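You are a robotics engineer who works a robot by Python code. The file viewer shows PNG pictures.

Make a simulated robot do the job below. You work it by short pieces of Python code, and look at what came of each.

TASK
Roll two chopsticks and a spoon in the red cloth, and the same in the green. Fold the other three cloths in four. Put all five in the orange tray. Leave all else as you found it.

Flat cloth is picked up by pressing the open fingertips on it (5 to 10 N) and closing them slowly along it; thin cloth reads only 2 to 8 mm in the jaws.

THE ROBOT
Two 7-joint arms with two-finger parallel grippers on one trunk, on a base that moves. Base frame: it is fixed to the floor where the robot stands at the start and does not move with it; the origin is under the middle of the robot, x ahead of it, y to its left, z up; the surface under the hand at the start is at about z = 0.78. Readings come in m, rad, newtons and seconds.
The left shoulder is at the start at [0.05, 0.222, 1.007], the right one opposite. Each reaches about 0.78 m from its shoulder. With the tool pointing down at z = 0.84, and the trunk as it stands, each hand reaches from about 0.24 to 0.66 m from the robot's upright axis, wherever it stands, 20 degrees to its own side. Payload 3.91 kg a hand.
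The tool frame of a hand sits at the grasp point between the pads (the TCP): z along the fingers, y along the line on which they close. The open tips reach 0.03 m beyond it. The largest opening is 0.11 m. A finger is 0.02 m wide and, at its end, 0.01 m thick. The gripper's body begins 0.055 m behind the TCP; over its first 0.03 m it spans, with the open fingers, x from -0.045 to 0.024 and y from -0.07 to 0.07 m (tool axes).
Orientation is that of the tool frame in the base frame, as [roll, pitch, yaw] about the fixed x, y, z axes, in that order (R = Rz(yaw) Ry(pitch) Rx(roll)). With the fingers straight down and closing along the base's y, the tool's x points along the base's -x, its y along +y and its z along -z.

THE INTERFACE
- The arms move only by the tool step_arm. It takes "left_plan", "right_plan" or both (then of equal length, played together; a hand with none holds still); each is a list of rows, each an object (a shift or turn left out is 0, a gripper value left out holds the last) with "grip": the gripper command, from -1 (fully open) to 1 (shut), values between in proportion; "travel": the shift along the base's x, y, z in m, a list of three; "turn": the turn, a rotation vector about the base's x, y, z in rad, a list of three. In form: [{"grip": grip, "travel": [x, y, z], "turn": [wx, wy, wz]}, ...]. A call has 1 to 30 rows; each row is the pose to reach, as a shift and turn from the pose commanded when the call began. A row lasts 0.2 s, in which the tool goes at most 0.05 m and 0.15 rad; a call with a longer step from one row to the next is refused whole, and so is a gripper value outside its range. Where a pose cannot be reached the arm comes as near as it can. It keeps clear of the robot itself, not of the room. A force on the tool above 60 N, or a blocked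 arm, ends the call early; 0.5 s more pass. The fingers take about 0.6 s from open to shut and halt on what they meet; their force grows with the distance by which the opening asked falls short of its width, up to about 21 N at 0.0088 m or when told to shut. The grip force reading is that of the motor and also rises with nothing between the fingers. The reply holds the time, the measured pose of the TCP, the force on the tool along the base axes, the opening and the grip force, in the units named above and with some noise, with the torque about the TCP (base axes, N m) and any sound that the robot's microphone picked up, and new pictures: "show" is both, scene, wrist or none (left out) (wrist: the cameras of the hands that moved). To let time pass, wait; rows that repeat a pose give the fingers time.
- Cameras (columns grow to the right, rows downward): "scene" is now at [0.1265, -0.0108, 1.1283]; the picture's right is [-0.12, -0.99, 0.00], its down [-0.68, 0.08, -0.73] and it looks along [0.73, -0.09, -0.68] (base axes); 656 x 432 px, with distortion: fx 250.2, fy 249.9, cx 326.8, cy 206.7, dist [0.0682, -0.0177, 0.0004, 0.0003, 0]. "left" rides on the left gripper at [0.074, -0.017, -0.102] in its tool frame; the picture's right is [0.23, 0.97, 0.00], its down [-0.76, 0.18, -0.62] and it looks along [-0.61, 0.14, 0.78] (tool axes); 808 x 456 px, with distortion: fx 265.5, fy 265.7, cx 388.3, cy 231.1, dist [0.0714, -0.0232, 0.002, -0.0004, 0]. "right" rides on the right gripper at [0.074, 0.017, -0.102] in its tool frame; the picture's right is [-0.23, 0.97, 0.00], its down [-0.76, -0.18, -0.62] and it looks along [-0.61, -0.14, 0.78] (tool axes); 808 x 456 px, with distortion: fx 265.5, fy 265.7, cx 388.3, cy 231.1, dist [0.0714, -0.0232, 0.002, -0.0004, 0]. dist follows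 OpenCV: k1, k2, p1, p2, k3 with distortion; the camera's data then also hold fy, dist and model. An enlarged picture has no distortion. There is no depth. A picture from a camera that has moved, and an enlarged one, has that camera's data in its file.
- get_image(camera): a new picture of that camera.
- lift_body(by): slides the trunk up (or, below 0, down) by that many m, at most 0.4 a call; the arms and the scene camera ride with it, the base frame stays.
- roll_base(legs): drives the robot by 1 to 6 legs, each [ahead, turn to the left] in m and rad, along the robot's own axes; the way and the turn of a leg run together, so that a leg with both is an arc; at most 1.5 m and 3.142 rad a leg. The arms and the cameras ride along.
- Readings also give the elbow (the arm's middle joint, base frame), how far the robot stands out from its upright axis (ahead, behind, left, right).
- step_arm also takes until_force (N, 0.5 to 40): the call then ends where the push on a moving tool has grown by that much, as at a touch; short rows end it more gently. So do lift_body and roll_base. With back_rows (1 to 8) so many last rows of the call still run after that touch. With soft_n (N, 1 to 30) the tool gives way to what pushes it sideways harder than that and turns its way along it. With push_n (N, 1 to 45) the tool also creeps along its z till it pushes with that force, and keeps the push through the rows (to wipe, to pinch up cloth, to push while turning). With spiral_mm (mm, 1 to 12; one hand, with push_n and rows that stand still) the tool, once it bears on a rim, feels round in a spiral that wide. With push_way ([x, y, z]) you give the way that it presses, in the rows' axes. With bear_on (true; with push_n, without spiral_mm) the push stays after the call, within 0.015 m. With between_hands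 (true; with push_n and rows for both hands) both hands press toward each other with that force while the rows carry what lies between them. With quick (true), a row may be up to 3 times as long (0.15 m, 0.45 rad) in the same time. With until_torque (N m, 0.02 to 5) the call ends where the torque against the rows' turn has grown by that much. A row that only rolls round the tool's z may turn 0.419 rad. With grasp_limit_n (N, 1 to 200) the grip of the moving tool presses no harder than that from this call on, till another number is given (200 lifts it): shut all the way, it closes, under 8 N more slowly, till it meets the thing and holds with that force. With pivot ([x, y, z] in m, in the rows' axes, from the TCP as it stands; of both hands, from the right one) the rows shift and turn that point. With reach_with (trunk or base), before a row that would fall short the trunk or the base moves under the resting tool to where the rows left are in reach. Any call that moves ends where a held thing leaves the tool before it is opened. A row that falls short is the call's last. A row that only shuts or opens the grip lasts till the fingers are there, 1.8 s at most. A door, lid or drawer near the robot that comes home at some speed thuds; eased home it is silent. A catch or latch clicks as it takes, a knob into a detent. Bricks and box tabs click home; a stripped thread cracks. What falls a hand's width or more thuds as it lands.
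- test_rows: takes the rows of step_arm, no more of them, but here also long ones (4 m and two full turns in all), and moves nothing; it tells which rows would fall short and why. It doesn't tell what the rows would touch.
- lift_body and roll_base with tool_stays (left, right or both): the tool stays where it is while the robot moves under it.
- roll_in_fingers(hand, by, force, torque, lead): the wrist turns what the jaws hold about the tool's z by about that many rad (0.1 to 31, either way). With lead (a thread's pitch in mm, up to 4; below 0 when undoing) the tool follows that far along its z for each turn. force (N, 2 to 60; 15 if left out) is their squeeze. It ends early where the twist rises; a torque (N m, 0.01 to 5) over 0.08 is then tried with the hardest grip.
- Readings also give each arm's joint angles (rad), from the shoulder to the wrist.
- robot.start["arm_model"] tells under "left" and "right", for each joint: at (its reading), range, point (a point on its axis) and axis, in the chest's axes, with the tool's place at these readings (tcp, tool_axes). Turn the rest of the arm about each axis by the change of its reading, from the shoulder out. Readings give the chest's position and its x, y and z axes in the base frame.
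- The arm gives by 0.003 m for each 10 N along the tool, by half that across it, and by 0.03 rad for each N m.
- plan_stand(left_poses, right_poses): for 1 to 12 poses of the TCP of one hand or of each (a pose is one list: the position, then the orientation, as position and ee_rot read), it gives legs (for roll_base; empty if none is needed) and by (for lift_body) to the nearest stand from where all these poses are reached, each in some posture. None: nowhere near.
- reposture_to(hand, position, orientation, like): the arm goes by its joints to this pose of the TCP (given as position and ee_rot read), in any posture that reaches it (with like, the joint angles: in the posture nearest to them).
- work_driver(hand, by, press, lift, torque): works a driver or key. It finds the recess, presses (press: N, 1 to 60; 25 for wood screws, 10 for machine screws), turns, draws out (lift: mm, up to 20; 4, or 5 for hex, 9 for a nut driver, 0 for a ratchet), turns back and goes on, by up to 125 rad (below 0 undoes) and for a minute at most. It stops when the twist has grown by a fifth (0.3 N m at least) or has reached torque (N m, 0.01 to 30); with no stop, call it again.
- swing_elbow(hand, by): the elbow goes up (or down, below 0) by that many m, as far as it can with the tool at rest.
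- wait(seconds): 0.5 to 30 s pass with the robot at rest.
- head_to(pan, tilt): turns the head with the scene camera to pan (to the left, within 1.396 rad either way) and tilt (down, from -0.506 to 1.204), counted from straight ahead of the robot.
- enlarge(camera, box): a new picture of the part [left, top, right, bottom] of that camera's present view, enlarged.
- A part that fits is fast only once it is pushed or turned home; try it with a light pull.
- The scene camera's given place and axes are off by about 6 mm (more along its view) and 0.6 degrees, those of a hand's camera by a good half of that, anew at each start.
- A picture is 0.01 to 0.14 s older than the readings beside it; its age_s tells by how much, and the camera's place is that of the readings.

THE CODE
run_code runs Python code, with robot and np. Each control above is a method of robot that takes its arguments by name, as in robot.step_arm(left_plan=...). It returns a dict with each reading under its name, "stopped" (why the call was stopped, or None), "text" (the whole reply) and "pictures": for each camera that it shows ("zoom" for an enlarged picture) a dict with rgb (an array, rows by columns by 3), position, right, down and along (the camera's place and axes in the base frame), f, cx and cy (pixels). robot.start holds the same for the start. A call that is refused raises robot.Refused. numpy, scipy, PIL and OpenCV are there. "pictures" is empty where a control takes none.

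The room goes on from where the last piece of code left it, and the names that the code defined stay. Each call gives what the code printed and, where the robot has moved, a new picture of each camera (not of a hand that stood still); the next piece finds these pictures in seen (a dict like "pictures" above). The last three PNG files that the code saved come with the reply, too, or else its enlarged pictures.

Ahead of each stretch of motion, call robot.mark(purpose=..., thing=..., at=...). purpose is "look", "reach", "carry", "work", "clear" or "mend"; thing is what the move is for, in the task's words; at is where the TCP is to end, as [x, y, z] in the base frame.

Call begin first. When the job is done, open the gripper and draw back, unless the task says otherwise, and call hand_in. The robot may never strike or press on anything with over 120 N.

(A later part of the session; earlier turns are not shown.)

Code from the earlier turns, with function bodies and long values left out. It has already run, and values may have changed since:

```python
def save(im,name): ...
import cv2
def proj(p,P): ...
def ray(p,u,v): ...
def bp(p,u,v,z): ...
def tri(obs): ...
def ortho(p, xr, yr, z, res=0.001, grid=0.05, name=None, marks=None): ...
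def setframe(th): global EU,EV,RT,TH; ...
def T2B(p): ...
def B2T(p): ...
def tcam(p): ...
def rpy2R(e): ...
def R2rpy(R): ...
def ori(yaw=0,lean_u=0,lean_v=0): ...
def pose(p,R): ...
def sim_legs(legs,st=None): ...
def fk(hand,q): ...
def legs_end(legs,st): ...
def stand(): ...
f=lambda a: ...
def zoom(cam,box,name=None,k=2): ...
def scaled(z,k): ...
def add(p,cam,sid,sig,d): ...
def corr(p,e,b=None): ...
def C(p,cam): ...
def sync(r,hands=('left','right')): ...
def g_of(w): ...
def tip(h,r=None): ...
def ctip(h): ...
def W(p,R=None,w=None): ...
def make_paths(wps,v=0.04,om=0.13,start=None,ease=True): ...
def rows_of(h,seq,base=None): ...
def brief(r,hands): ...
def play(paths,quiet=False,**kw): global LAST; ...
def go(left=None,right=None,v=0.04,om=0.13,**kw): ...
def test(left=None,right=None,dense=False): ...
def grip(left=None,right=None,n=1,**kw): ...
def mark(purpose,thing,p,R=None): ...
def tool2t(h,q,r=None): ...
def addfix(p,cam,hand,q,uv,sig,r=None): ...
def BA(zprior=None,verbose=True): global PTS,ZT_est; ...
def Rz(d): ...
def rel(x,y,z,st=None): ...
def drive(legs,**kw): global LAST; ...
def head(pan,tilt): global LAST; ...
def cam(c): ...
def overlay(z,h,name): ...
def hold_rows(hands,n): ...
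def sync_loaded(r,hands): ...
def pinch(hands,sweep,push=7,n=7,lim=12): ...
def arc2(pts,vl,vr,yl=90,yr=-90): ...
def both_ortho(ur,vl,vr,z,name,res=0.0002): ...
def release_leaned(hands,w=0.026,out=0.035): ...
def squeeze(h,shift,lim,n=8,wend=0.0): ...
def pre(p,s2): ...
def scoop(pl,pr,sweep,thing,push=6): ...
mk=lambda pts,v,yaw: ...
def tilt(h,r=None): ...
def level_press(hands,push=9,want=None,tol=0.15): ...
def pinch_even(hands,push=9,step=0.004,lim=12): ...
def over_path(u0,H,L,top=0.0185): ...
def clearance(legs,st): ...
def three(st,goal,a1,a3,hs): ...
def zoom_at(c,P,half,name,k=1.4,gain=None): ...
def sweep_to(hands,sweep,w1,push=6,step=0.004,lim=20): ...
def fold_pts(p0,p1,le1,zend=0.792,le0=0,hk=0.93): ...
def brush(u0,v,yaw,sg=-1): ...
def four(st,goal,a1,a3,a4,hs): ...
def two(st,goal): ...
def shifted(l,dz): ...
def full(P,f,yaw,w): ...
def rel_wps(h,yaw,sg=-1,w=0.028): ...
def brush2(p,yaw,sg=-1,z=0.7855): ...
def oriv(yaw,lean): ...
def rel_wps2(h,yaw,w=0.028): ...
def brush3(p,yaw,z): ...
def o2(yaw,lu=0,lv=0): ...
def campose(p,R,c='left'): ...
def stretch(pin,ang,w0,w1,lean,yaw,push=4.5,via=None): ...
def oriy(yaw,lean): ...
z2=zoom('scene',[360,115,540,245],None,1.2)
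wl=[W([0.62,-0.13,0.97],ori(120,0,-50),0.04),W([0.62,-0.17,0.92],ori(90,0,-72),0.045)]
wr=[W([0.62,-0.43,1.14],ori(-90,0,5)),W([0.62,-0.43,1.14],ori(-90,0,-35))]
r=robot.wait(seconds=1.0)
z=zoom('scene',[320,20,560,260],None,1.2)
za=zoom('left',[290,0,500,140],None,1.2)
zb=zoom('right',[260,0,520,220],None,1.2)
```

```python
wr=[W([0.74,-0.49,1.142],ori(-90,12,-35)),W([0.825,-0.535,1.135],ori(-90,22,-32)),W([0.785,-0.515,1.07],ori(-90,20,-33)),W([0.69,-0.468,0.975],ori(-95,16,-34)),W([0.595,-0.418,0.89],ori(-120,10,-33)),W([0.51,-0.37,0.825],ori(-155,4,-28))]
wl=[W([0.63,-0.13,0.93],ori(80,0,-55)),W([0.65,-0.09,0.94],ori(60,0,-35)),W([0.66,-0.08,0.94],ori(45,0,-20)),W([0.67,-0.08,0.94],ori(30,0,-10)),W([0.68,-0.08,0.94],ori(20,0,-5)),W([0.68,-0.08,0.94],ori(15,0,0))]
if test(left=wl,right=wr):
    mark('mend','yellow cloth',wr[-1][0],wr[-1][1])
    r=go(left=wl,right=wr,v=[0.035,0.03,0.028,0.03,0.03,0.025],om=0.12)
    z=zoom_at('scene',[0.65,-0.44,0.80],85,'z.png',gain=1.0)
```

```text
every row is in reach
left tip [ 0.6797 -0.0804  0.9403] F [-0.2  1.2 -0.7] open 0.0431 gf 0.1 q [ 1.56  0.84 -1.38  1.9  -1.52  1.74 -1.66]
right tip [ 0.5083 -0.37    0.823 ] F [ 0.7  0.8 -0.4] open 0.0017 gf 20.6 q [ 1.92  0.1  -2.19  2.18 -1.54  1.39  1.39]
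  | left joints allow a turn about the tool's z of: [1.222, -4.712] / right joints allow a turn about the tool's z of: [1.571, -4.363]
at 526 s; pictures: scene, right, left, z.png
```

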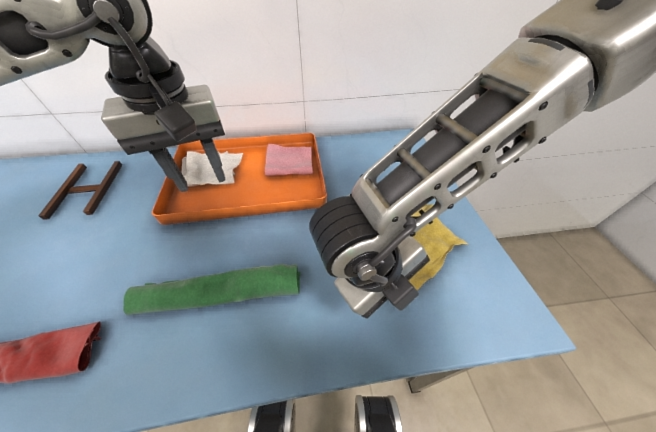

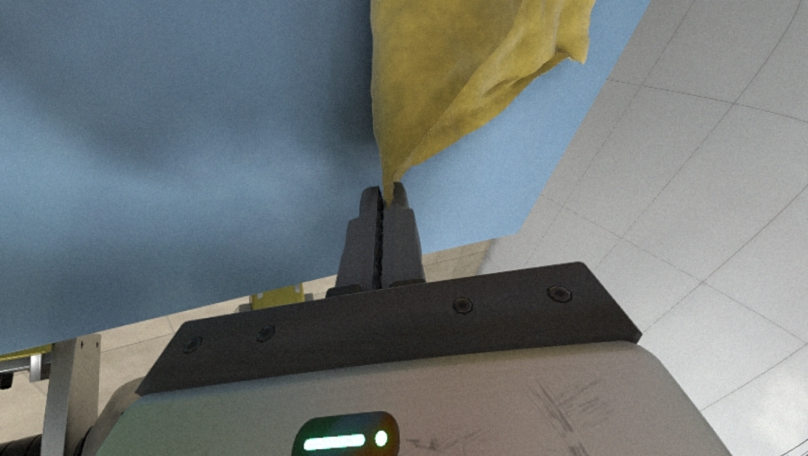

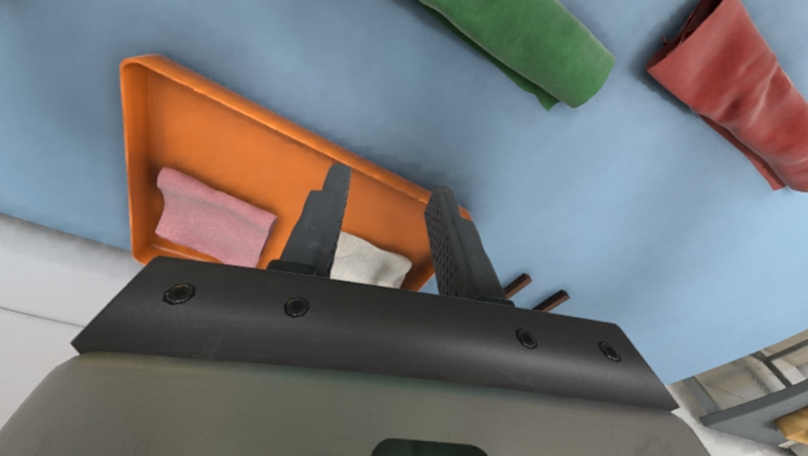

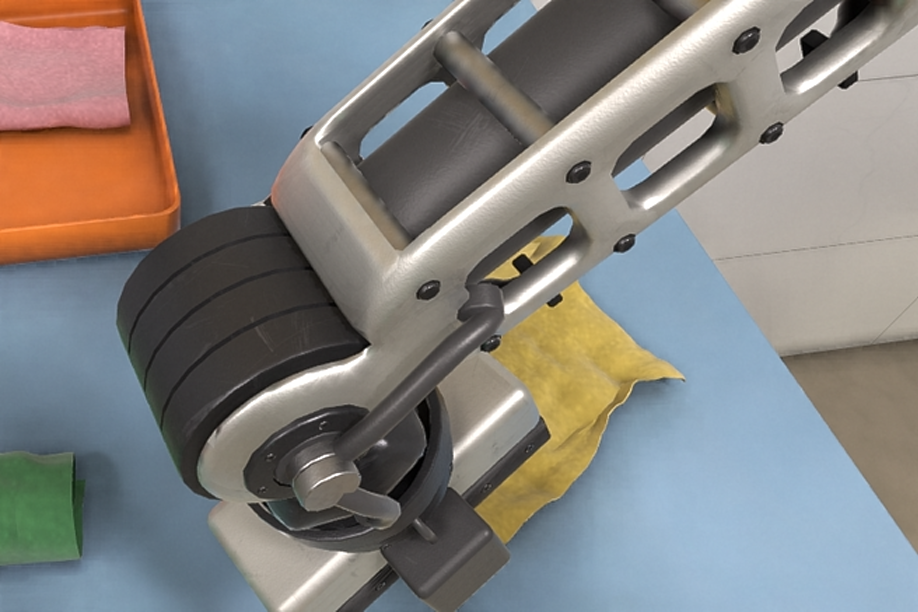

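```python
wl=[W([0.74,-0.26,0.92],ori(10,0,-5),0.046)]
if test(left=wl):
    mark('mend','yellow cloth',wl[-1][0],wl[-1][1])
    r=go(left=wl,v=0.04)
    im=ortho(cam('left'),(0.55,0.90),(-0.62,-0.22),0.785,0.0005,0.02,'o2.png')
```

```text
every row is in reach
left tip [ 0.7403 -0.2602  0.9202] F [-2.   1.4  0.3] open 0.0462 gf 0.0 q [ 1.54  0.26 -1.41  1.31 -1.61  1.63 -1.77]
  | left joints allow a turn about the tool's z of: [1.222, -4.712]
at 527 s; pictures: scene, left, o2.png
```

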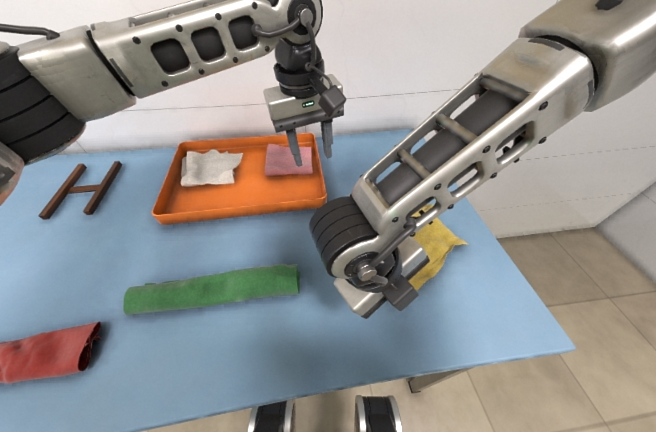

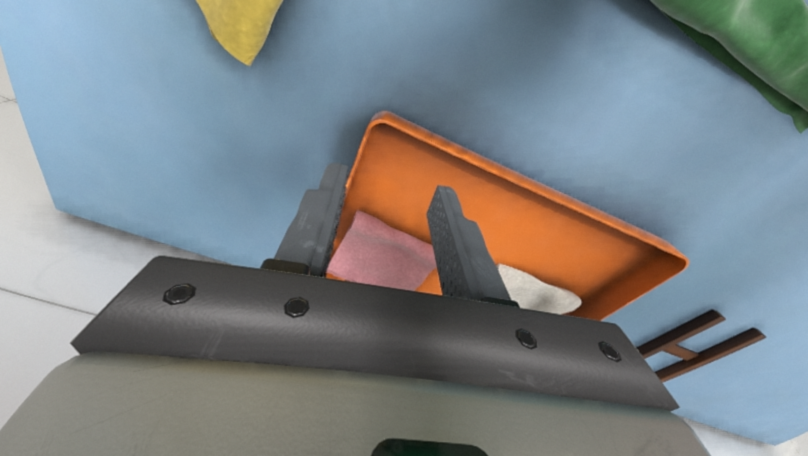

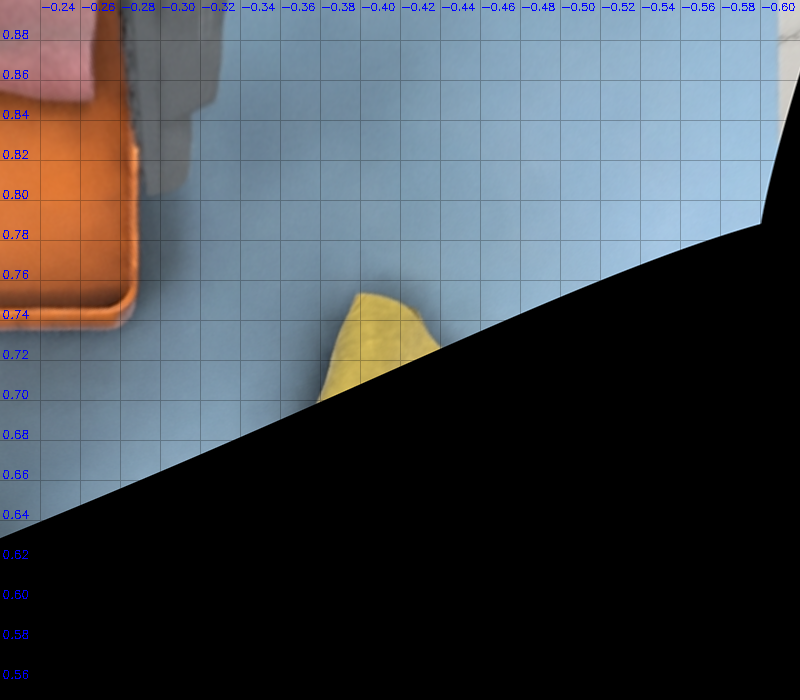

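```python
za=zoom('left',[170,0,310,80],None,1.2); save(za['rgb'],'za.png')
zb=zoom('right',[340,0,640,200],None,1.2); save(255*(zb['rgb']/255.)**0.8,'zb.png')
z=zoom('scene',[390,185,490,290],None,1.2); save(z['rgb'],'z.png')
```

```text
at 527 s; pictures: za.png, zb.png, z.png
```

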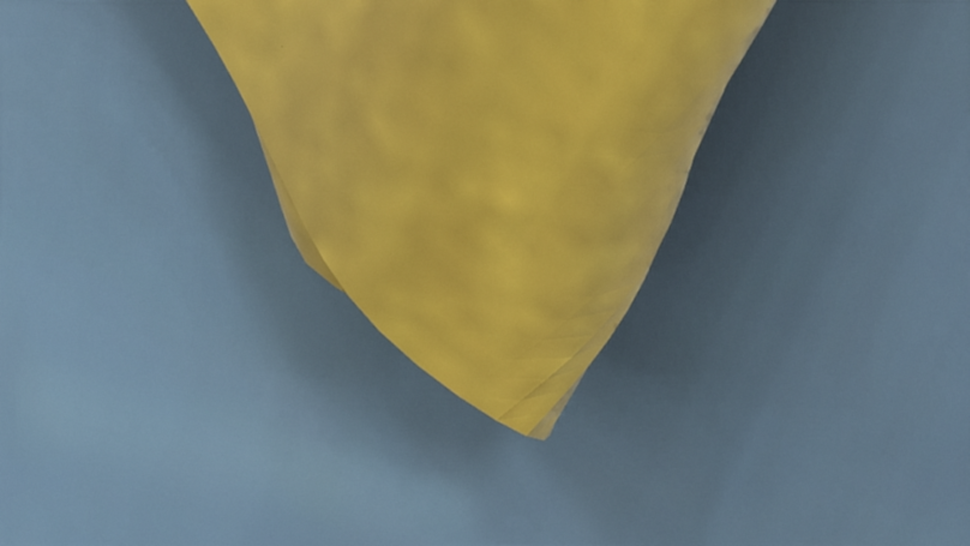

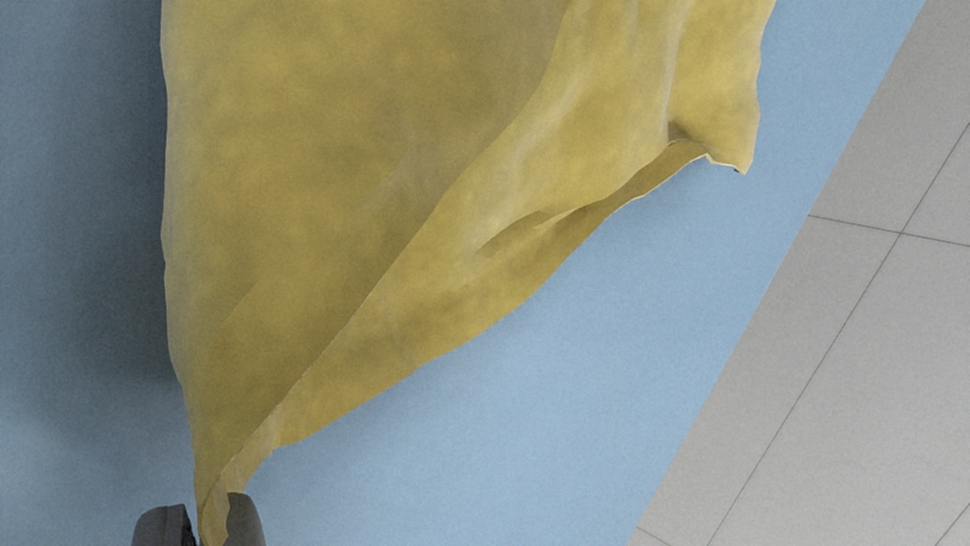

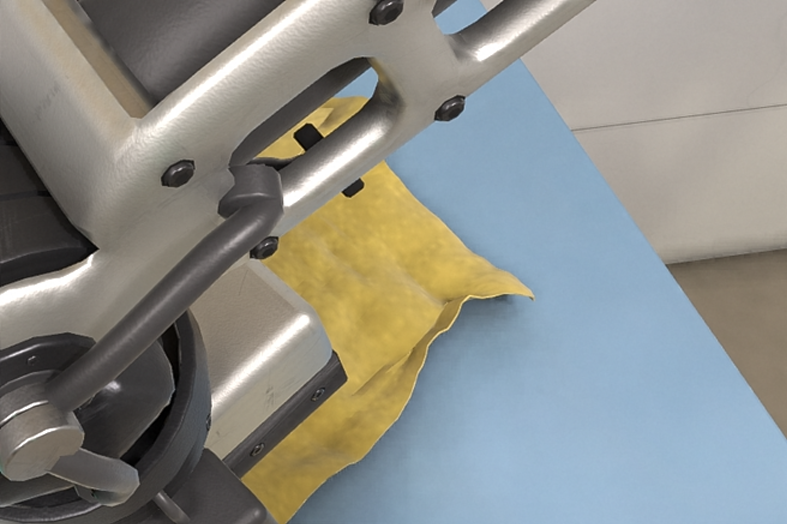

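```python
wl=[W([0.71,-0.33,0.90],ori(-25,-14,-12),0.04)]
if test(left=wl):
    r=go(left=wl,v=0.035)
    im=ortho(cam('left'),(0.50,0.82),(-0.62,-0.28),0.788,0.0004,0.02,'o2.png')
```

```text
every row is in reach
left tip [ 0.7096 -0.3298  0.9001] F [-1.2  2.4  0.7] open 0.0403 gf 0.1 q [ 1.45  0.07 -1.34  1.04 -1.47  1.61 -2.43]
  | left joints allow a turn about the tool's z of: [0.524, -5.411]
at 529 s; pictures: scene, left, o2.png
```

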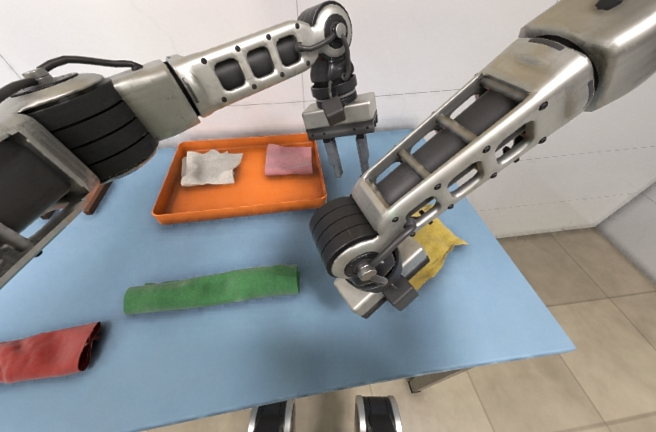

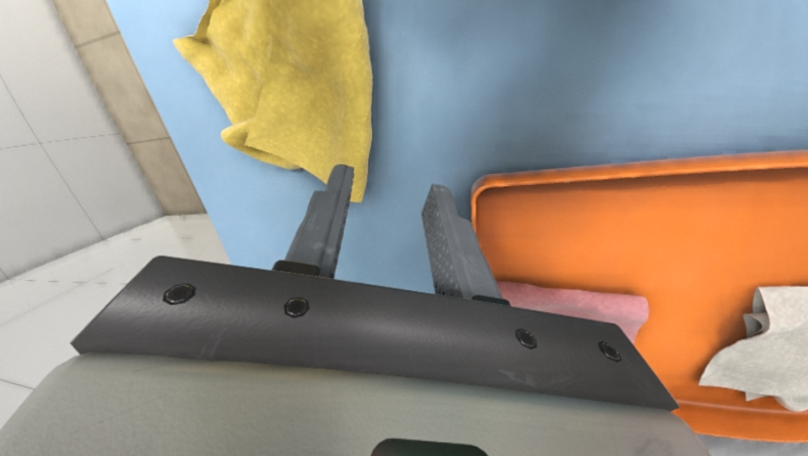

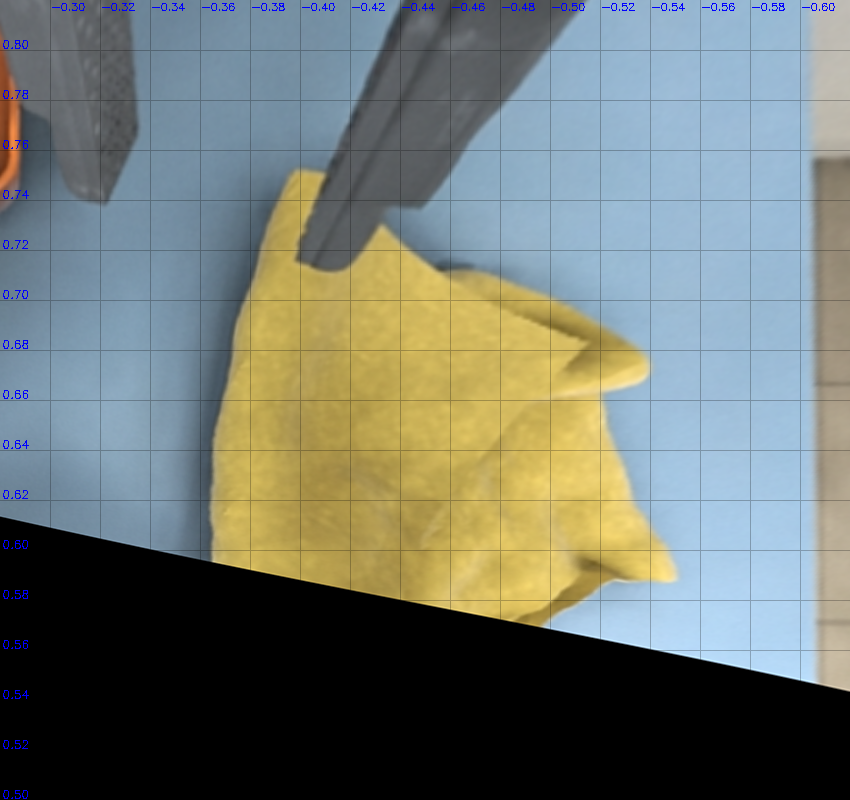

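```python
za=zoom('left',[190,70,350,190],None,1.2); save(255*(za['rgb']/255.)**1.4,'za.png')
zc=zoom('scene',[395,195,450,235],None,1.2); save(zc['rgb'],'z.png')
```

```text
at 529 s; pictures: za.png, z.png
```

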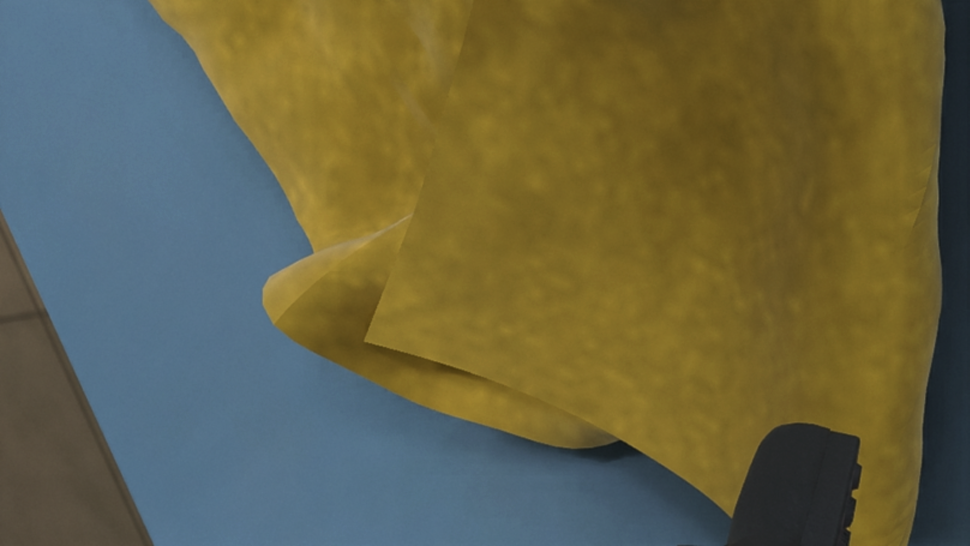

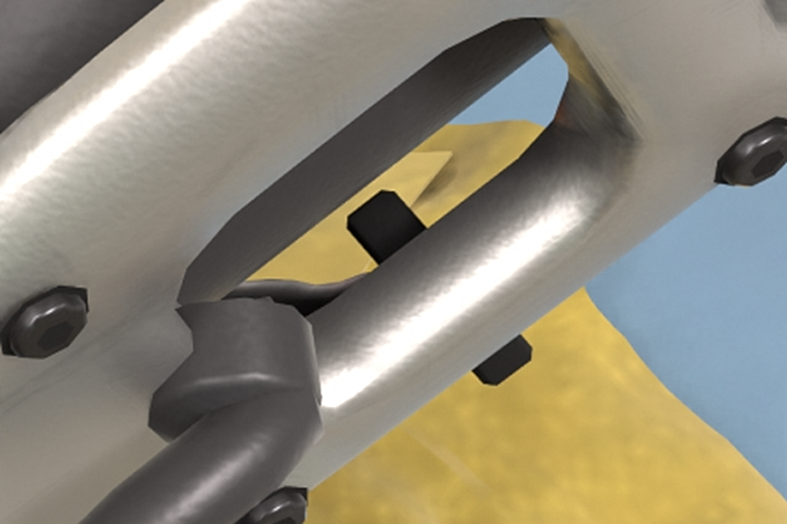

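```python
zs=C(zc,'scene'); zl=C(za,'left')
print('C2',tri([(zs,453,151),(zl,365,342)]))
print('hump',tri([(zs,535,125),(zl,265,300)]))
print('edge',tri([(zs,410,200),(zl,412,215)]))
print(zl['position'])
for px in ((365,342),(500,385),(620,440),(735,520),(412,215),(470,0)): print(px,bp(zl,*px,0.79).round(3),bp(zl,*px,0.81).round(3))
```

```text
C2 (array([ 0.68208604, -0.49189957,  0.81180481]), array([0.0008, 0.0008]))
hump (array([ 0.67102422, -0.49489185,  0.82996251]), array([0.0008, 0.0008]))
edge (array([ 0.66142374, -0.46814149,  0.82257239]), array([0.0042, 0.0042]))
[ 0.66872215 -0.28913937  1.03487218]
(365, 342) [ 0.684 -0.513  0.79 ] [ 0.682 -0.495  0.81 ]
(500, 385) [ 0.697 -0.481  0.79 ] [ 0.694 -0.465  0.81 ]
(620, 440) [ 0.711 -0.454  0.79 ] [ 0.708 -0.44   0.81 ]
(735, 520) [ 0.732 -0.43   0.79 ] [ 0.726 -0.419  0.81 ]
(412, 215) [ 0.66  -0.489  0.79 ] [ 0.66  -0.473  0.81 ]
(470, 0) [ 0.624 -0.46   0.79 ] [ 0.628 -0.446  0.81 ]
at 529 s; pictures: none, as the robot has not moved
```

```python
wr=[W([0.492,-0.358,0.797],ori(-155,4,-28))]
wl=[W([0.70,-0.25,0.92],ori(-10,-8,-8),0.046)]
mark('mend','yellow cloth',wr[-1][0],wr[-1][1])
r=go(left=wl,right=wr,v=0.02,quiet=True)
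p=ctip('right')
wr2=[W(p+[0,0,0.003],None,0.024),W(p+[-0.018,0.016,0.022]),W([0.475,-0.37,0.87],ori(-130,0,-10))]
r=go(right=wr2,v=[0.002,0.012,0.03])
z=zoom_at('scene',[0.60,-0.44,0.79],85,'z.png',gain=1.0)
```

```text
right tip [ 0.4738 -0.3692  0.8681] F [ 1.5 -1.8  0.5] open 0.0238 gf 0.1 q [ 2.01  0.47 -2.06  2.43 -1.49  1.27  0.81]
  | right joints allow a turn about the tool's z of: [2.618, -3.84]
at 534 s; pictures: scene, right, left, z.png
```

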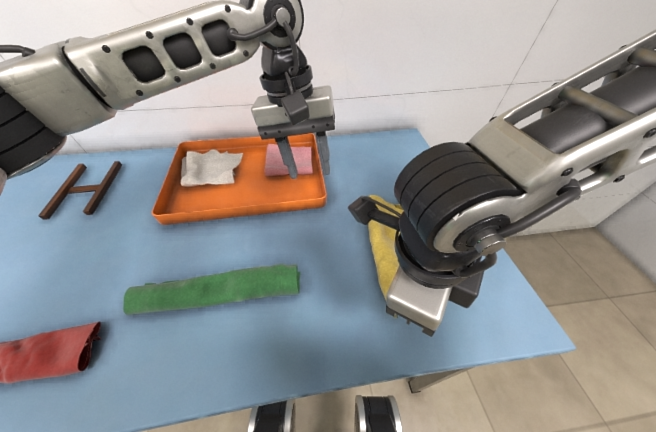

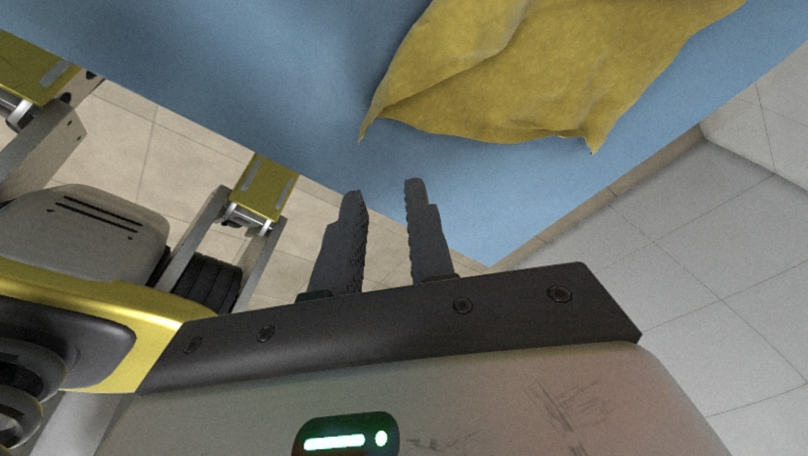

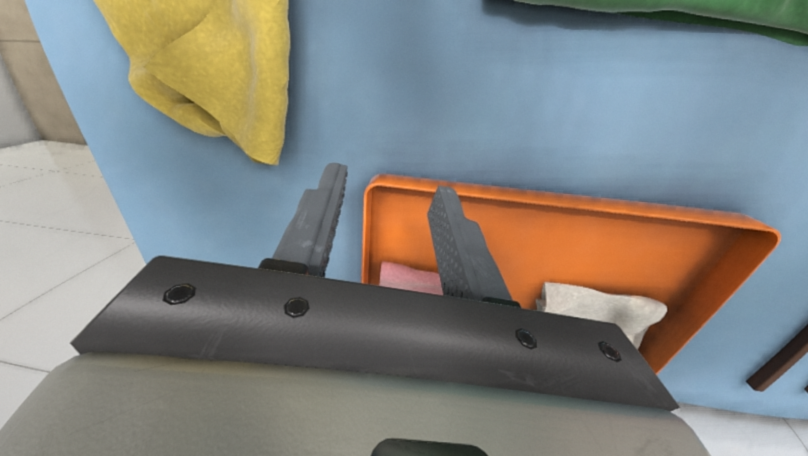

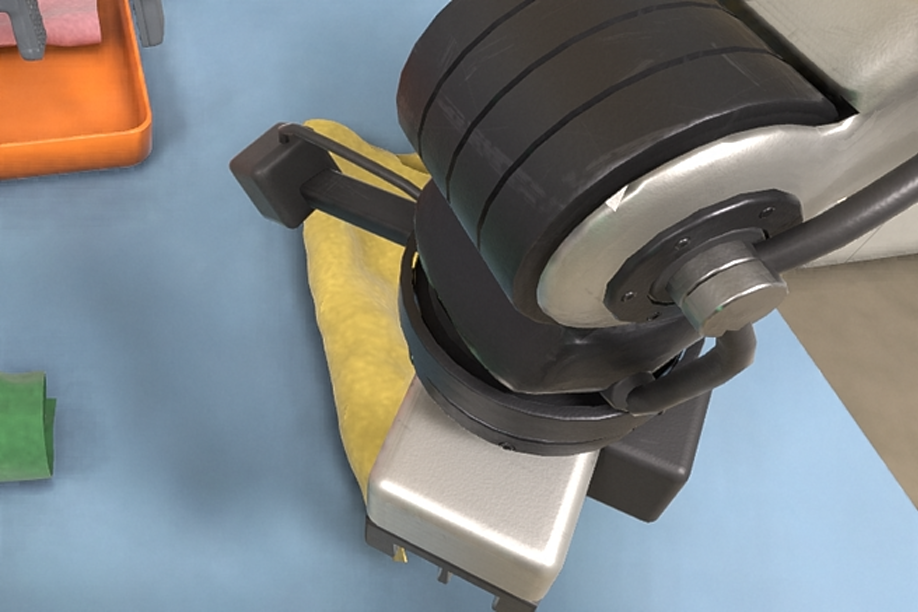

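```python
wr=[W([0.53,-0.47,0.875],ori(-85,4,8),0.035),W([0.62,-0.52,0.865],oriv(-35,25),0.04)]
if test(right=wr):
    r=go(right=wr,v=0.04)
    z=zoom_at('scene',[0.60,-0.44,0.79],80,'z.png',gain=1.0)
    zb=zoom_at('right',[0.65,-0.46,0.80],110,'zb.png',gain=0.8)
```

```text
every row is in reach
right tip [ 0.619  -0.5198  0.863 ] F [ 1.7 -1.8  1.3] open 0.0386 gf 0.0 q [ 1.9   1.27 -2.1   1.99 -1.36  0.94 -2.07]
  | right joints allow a turn about the tool's z of: [5.061, -0.873]
at 537 s; pictures: scene, right, z.png, zb.png
```

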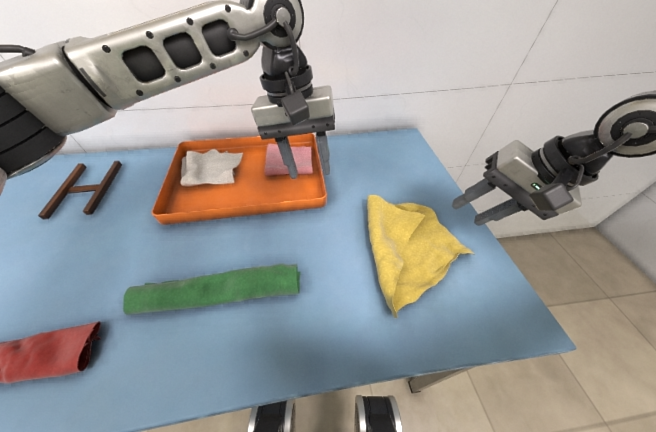

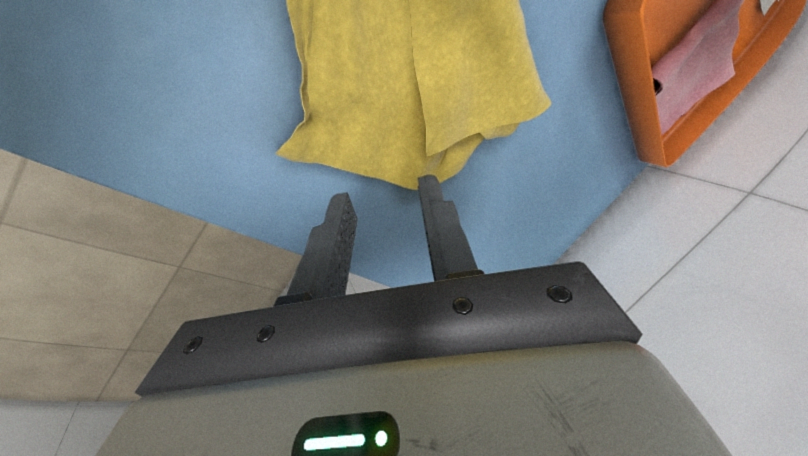

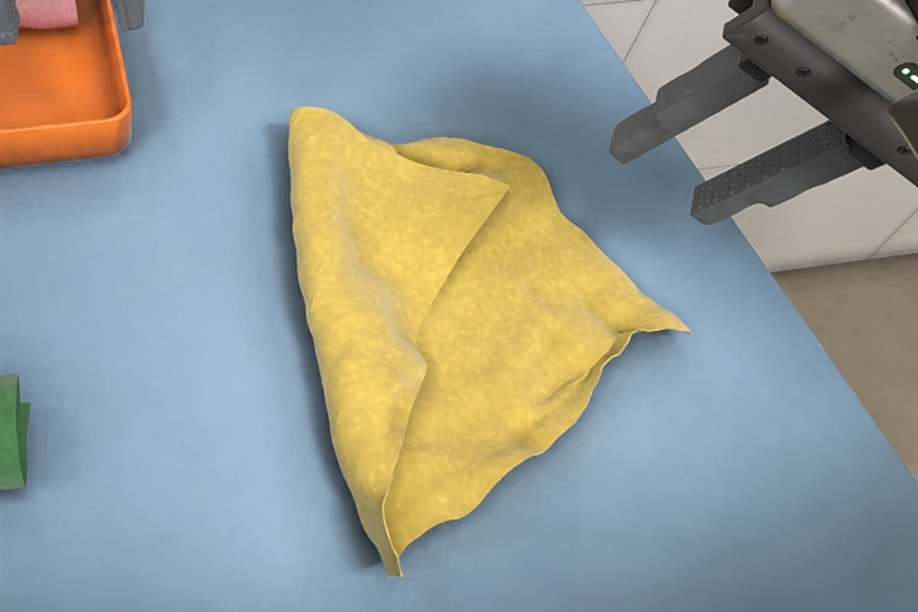

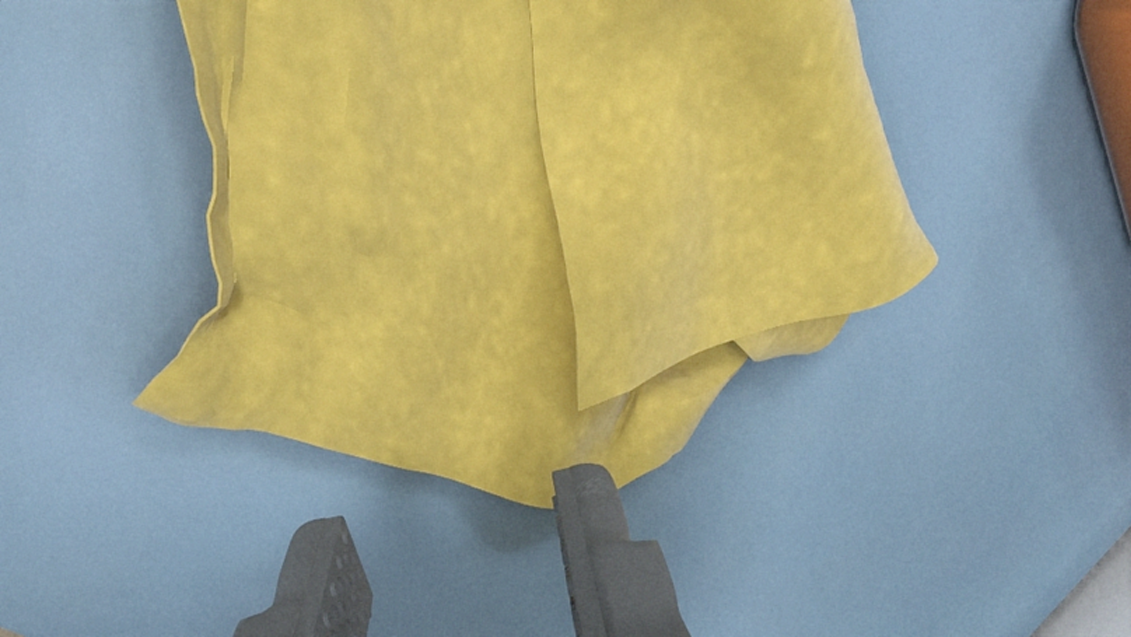

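```python
ps=cam('scene');pl=cam('left');pr=cam('right')
save(cv2.resize(ps['rgb'],None,fx=2,fy=2,interpolation=cv2.INTER_CUBIC),'s.png')
save(cv2.resize(pl['rgb'],None,fx=1.6,fy=1.6,interpolation=cv2.INTER_CUBIC),'l.png')
save(cv2.resize(pr['rgb'],None,fx=1.6,fy=1.6,interpolation=cv2.INTER_CUBIC),'r.png')
print(ps['position'],pl['position'],pr['position'])
```

```text
[ 0.36216949 -0.22541984  1.21412459] [ 0.64390519 -0.23733844  1.05542428] [ 0.53379713 -0.50519555  0.99178726]
at 537 s; pictures: s.png, l.png, r.png
```

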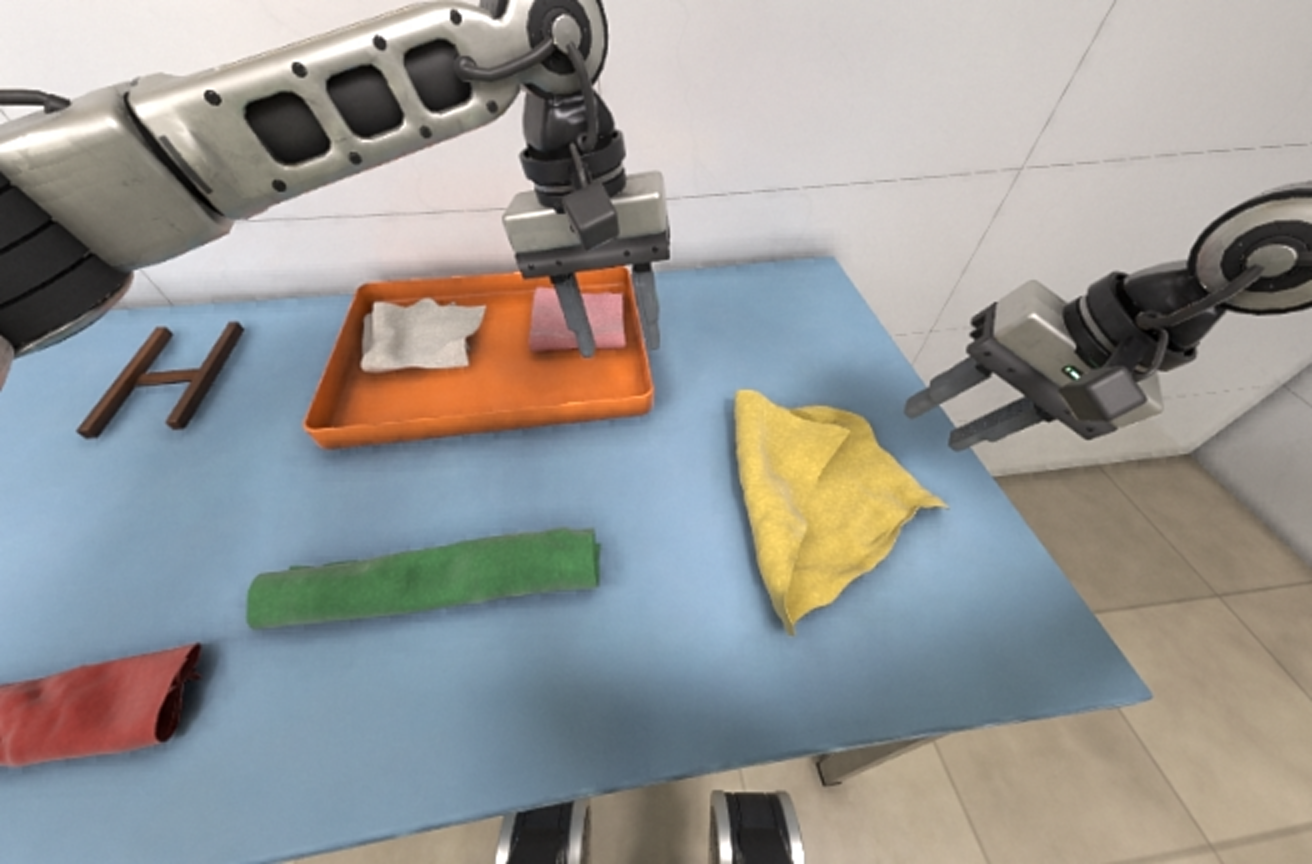

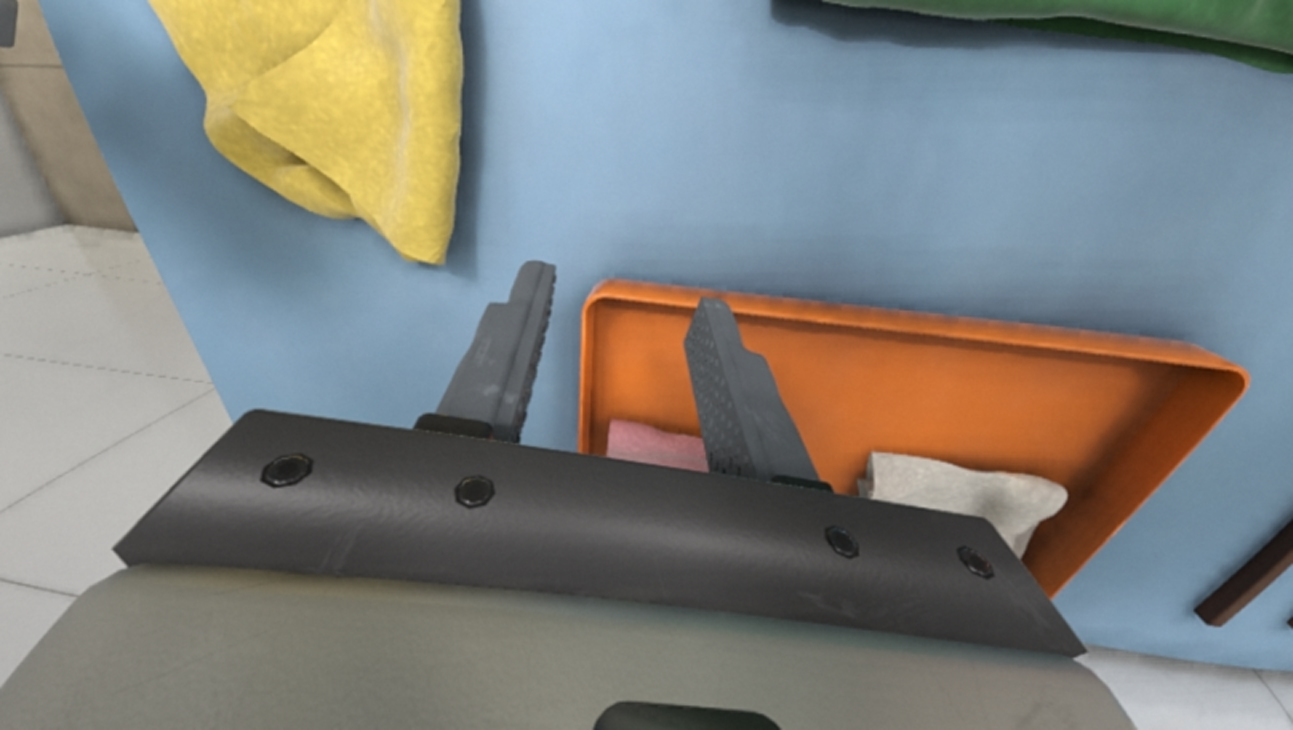

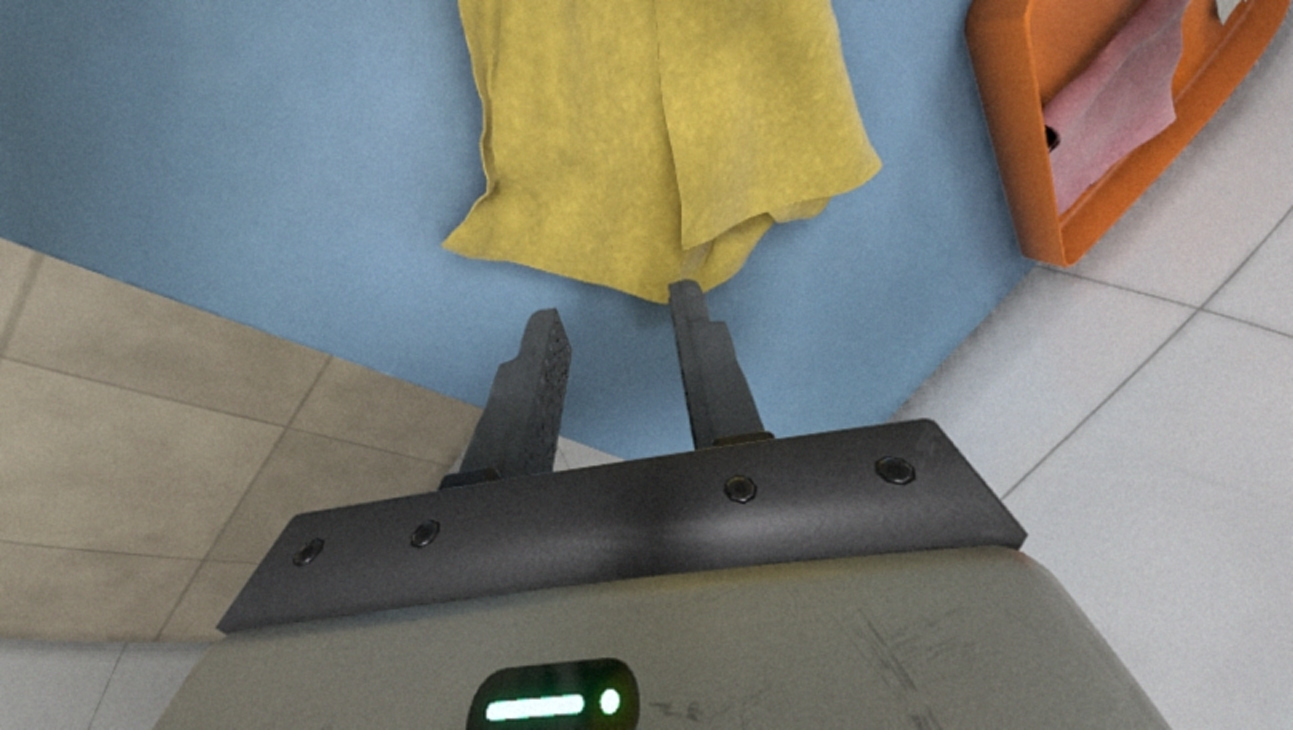

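```python
z=zoom('scene',[330,175,540,330],'zs.png',2)
zb=zoom('right',[250,0,580,210],'zr.png',1.6)
zl=zoom('left',[60,0,340,180],'zl.png',1.6)
print(z['rgb'].shape,zb['rgb'].shape,zl['rgb'].shape)
```

```text
(874, 1312, 3) (728, 1293, 3) (728, 1293, 3)
at 537 s; pictures: zs.png, zr.png, zl.png
```

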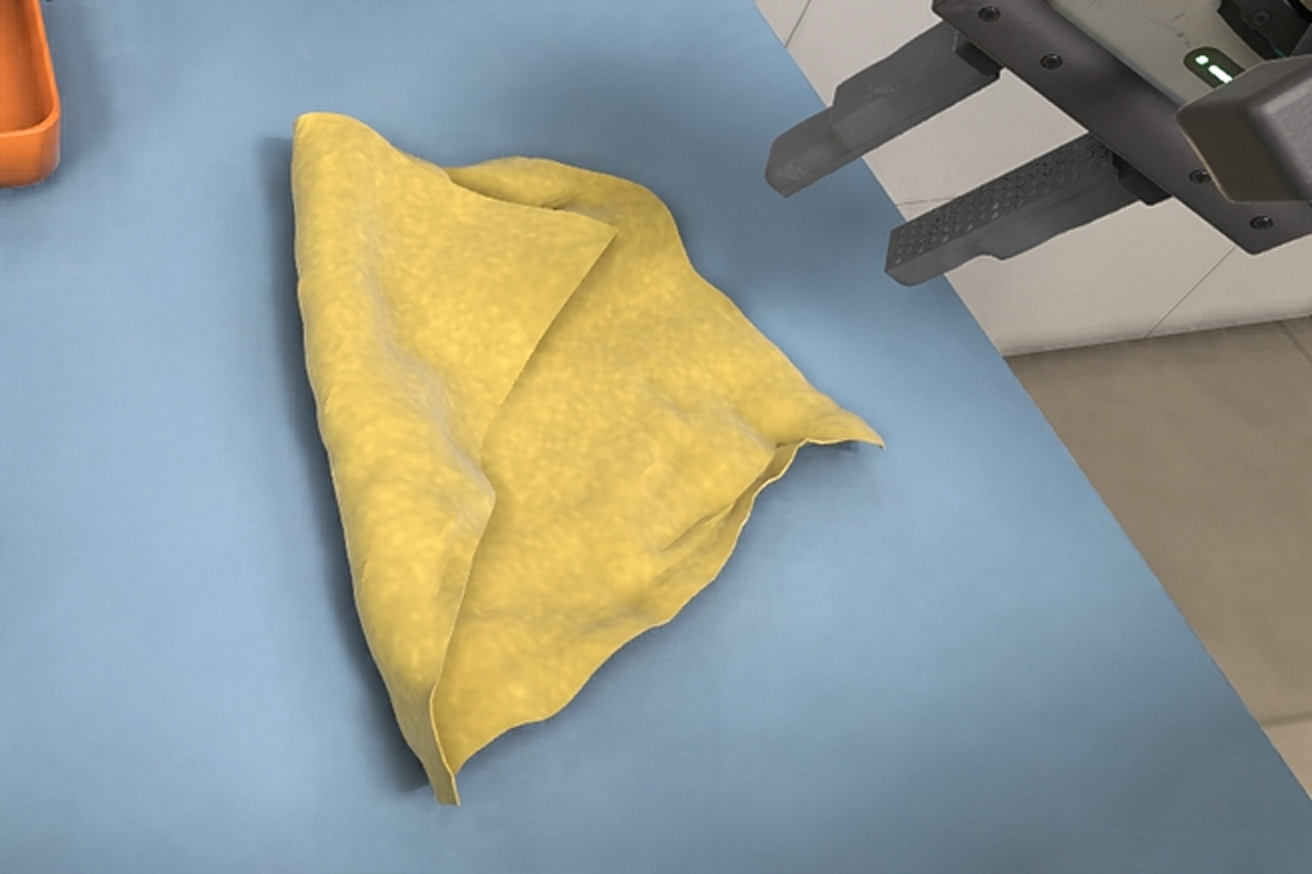

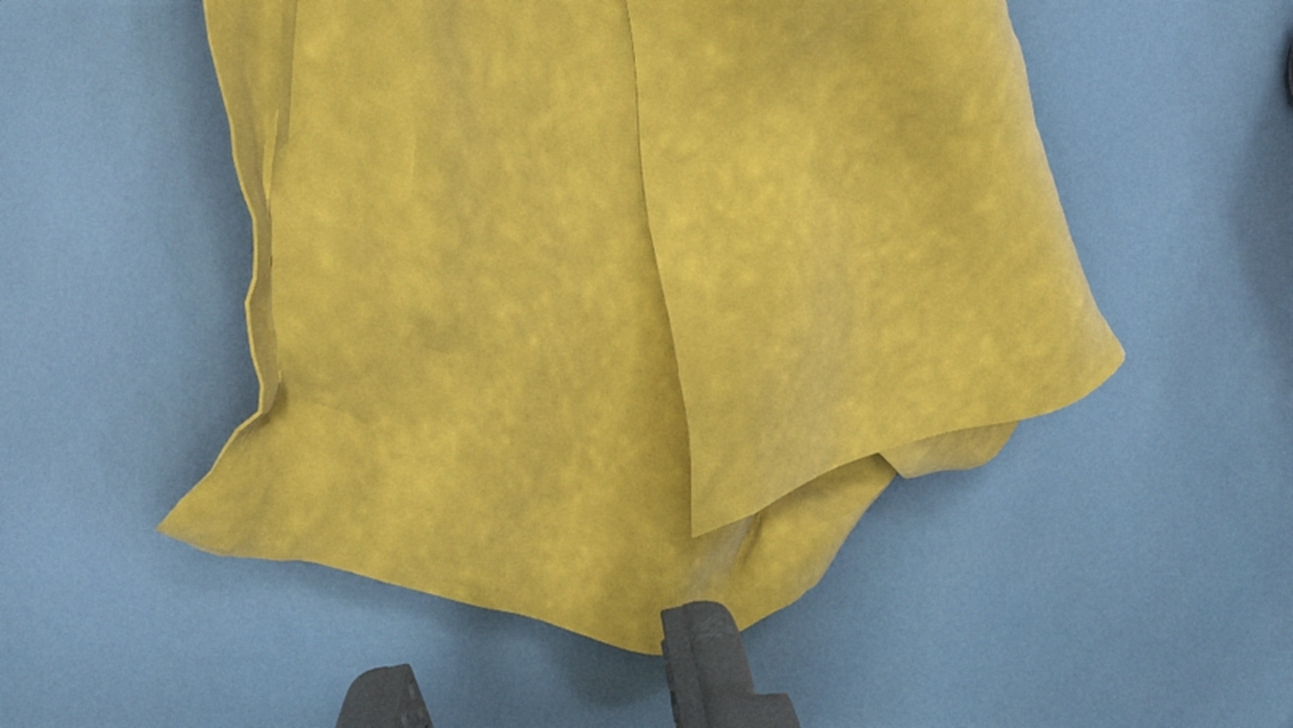

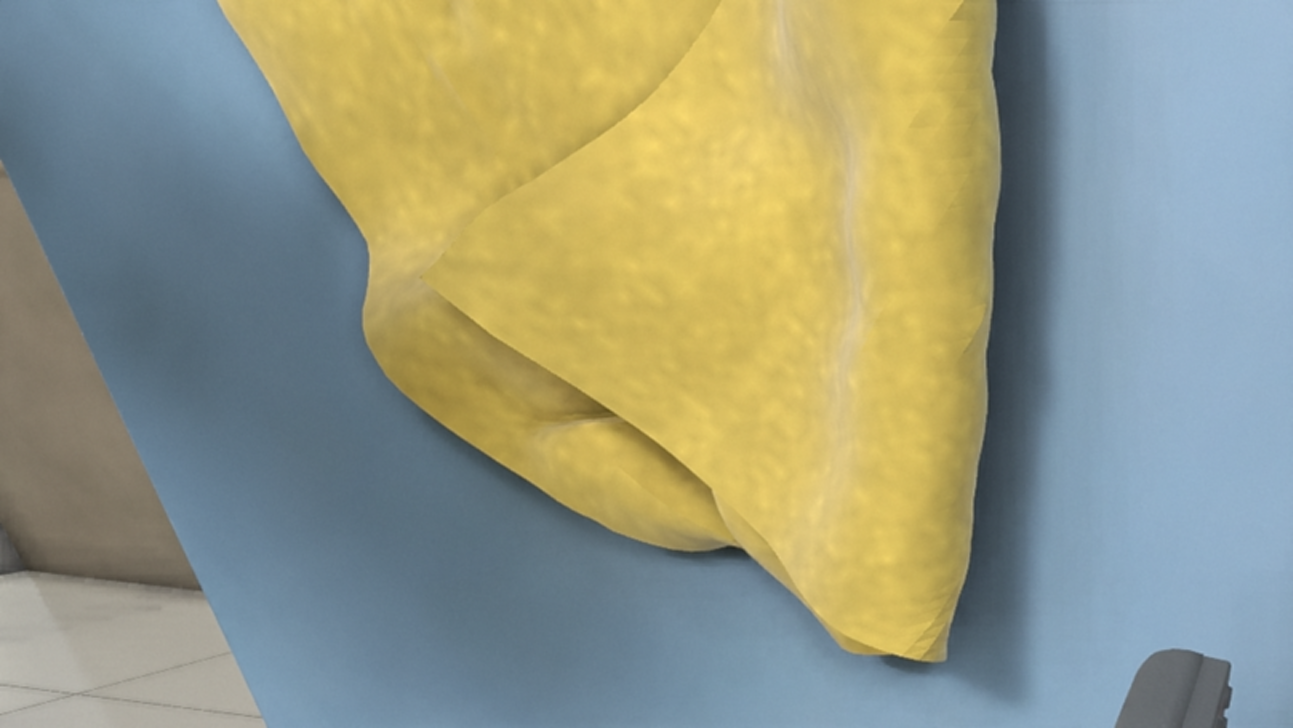

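```python
Zs,Zr,Zl=C(z,'scene'),C(zb,'right'),C(zl,'left')
print('C2',tri([(Zs,617,230),(Zr,693,537),(Zl,421,277)]))
print('C3',tri([(Zs,884,447),(Zr,157,530)]))
print('fold end',tri([(Zs,300,116),(Zr,1125,355),(Zl,945,660)]))
print('A-edge notch',tri([(Zs,805,441),(Zr,263,413)]))
for zz in (0.78,0.79,0.80,0.81):
    print(zz,'C1',np.round(bp(Zs,448,803,zz),3),'B kink',np.round(bp(Zs,494,497,zz),3),'A mid',np.round(bp(Zs,665,623,zz),3),np.round(bp(Zs,545,719,zz),3))
ortho(Zs,(0.45,0.78),(-0.62,-0.28),0.79,0.0004,0.02,'o.png');
```

```text
C2 (array([ 0.66026388, -0.47893049,  0.81166427]), array([0.0019, 0.0009, 0.0011]))
C3 (array([ 0.57205798, -0.54349606,  0.78802414]), array([0.0008, 0.0008]))
fold end (array([ 0.73260223, -0.37653908,  0.81075857]), array([0.0011, 0.0023, 0.0025]))
A-edge notch (array([ 0.57520158, -0.51284854,  0.79517047]), array([0.0013, 0.0013]))
0.78 C1 [ 0.483 -0.36   0.78 ] B kink [ 0.576 -0.408  0.78 ] A mid [ 0.526 -0.447  0.78 ] [ 0.502 -0.398  0.78 ]
0.79 C1 [ 0.48  -0.357  0.79 ] B kink [ 0.572 -0.404  0.79 ] A mid [ 0.522 -0.442  0.79 ] [ 0.499 -0.394  0.79 ]
0.8 C1 [ 0.477 -0.354  0.8  ] B kink [ 0.567 -0.4    0.8  ] A mid [ 0.518 -0.437  0.8  ] [ 0.495 -0.39   0.8  ]
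0.81 C1 [ 0.474 -0.351  0.81 ] B kink [ 0.562 -0.396  0.81 ] A mid [ 0.514 -0.431  0.81 ] [ 0.492 -0.386  0.81 ]
at 537 s; pictures: o.png
```

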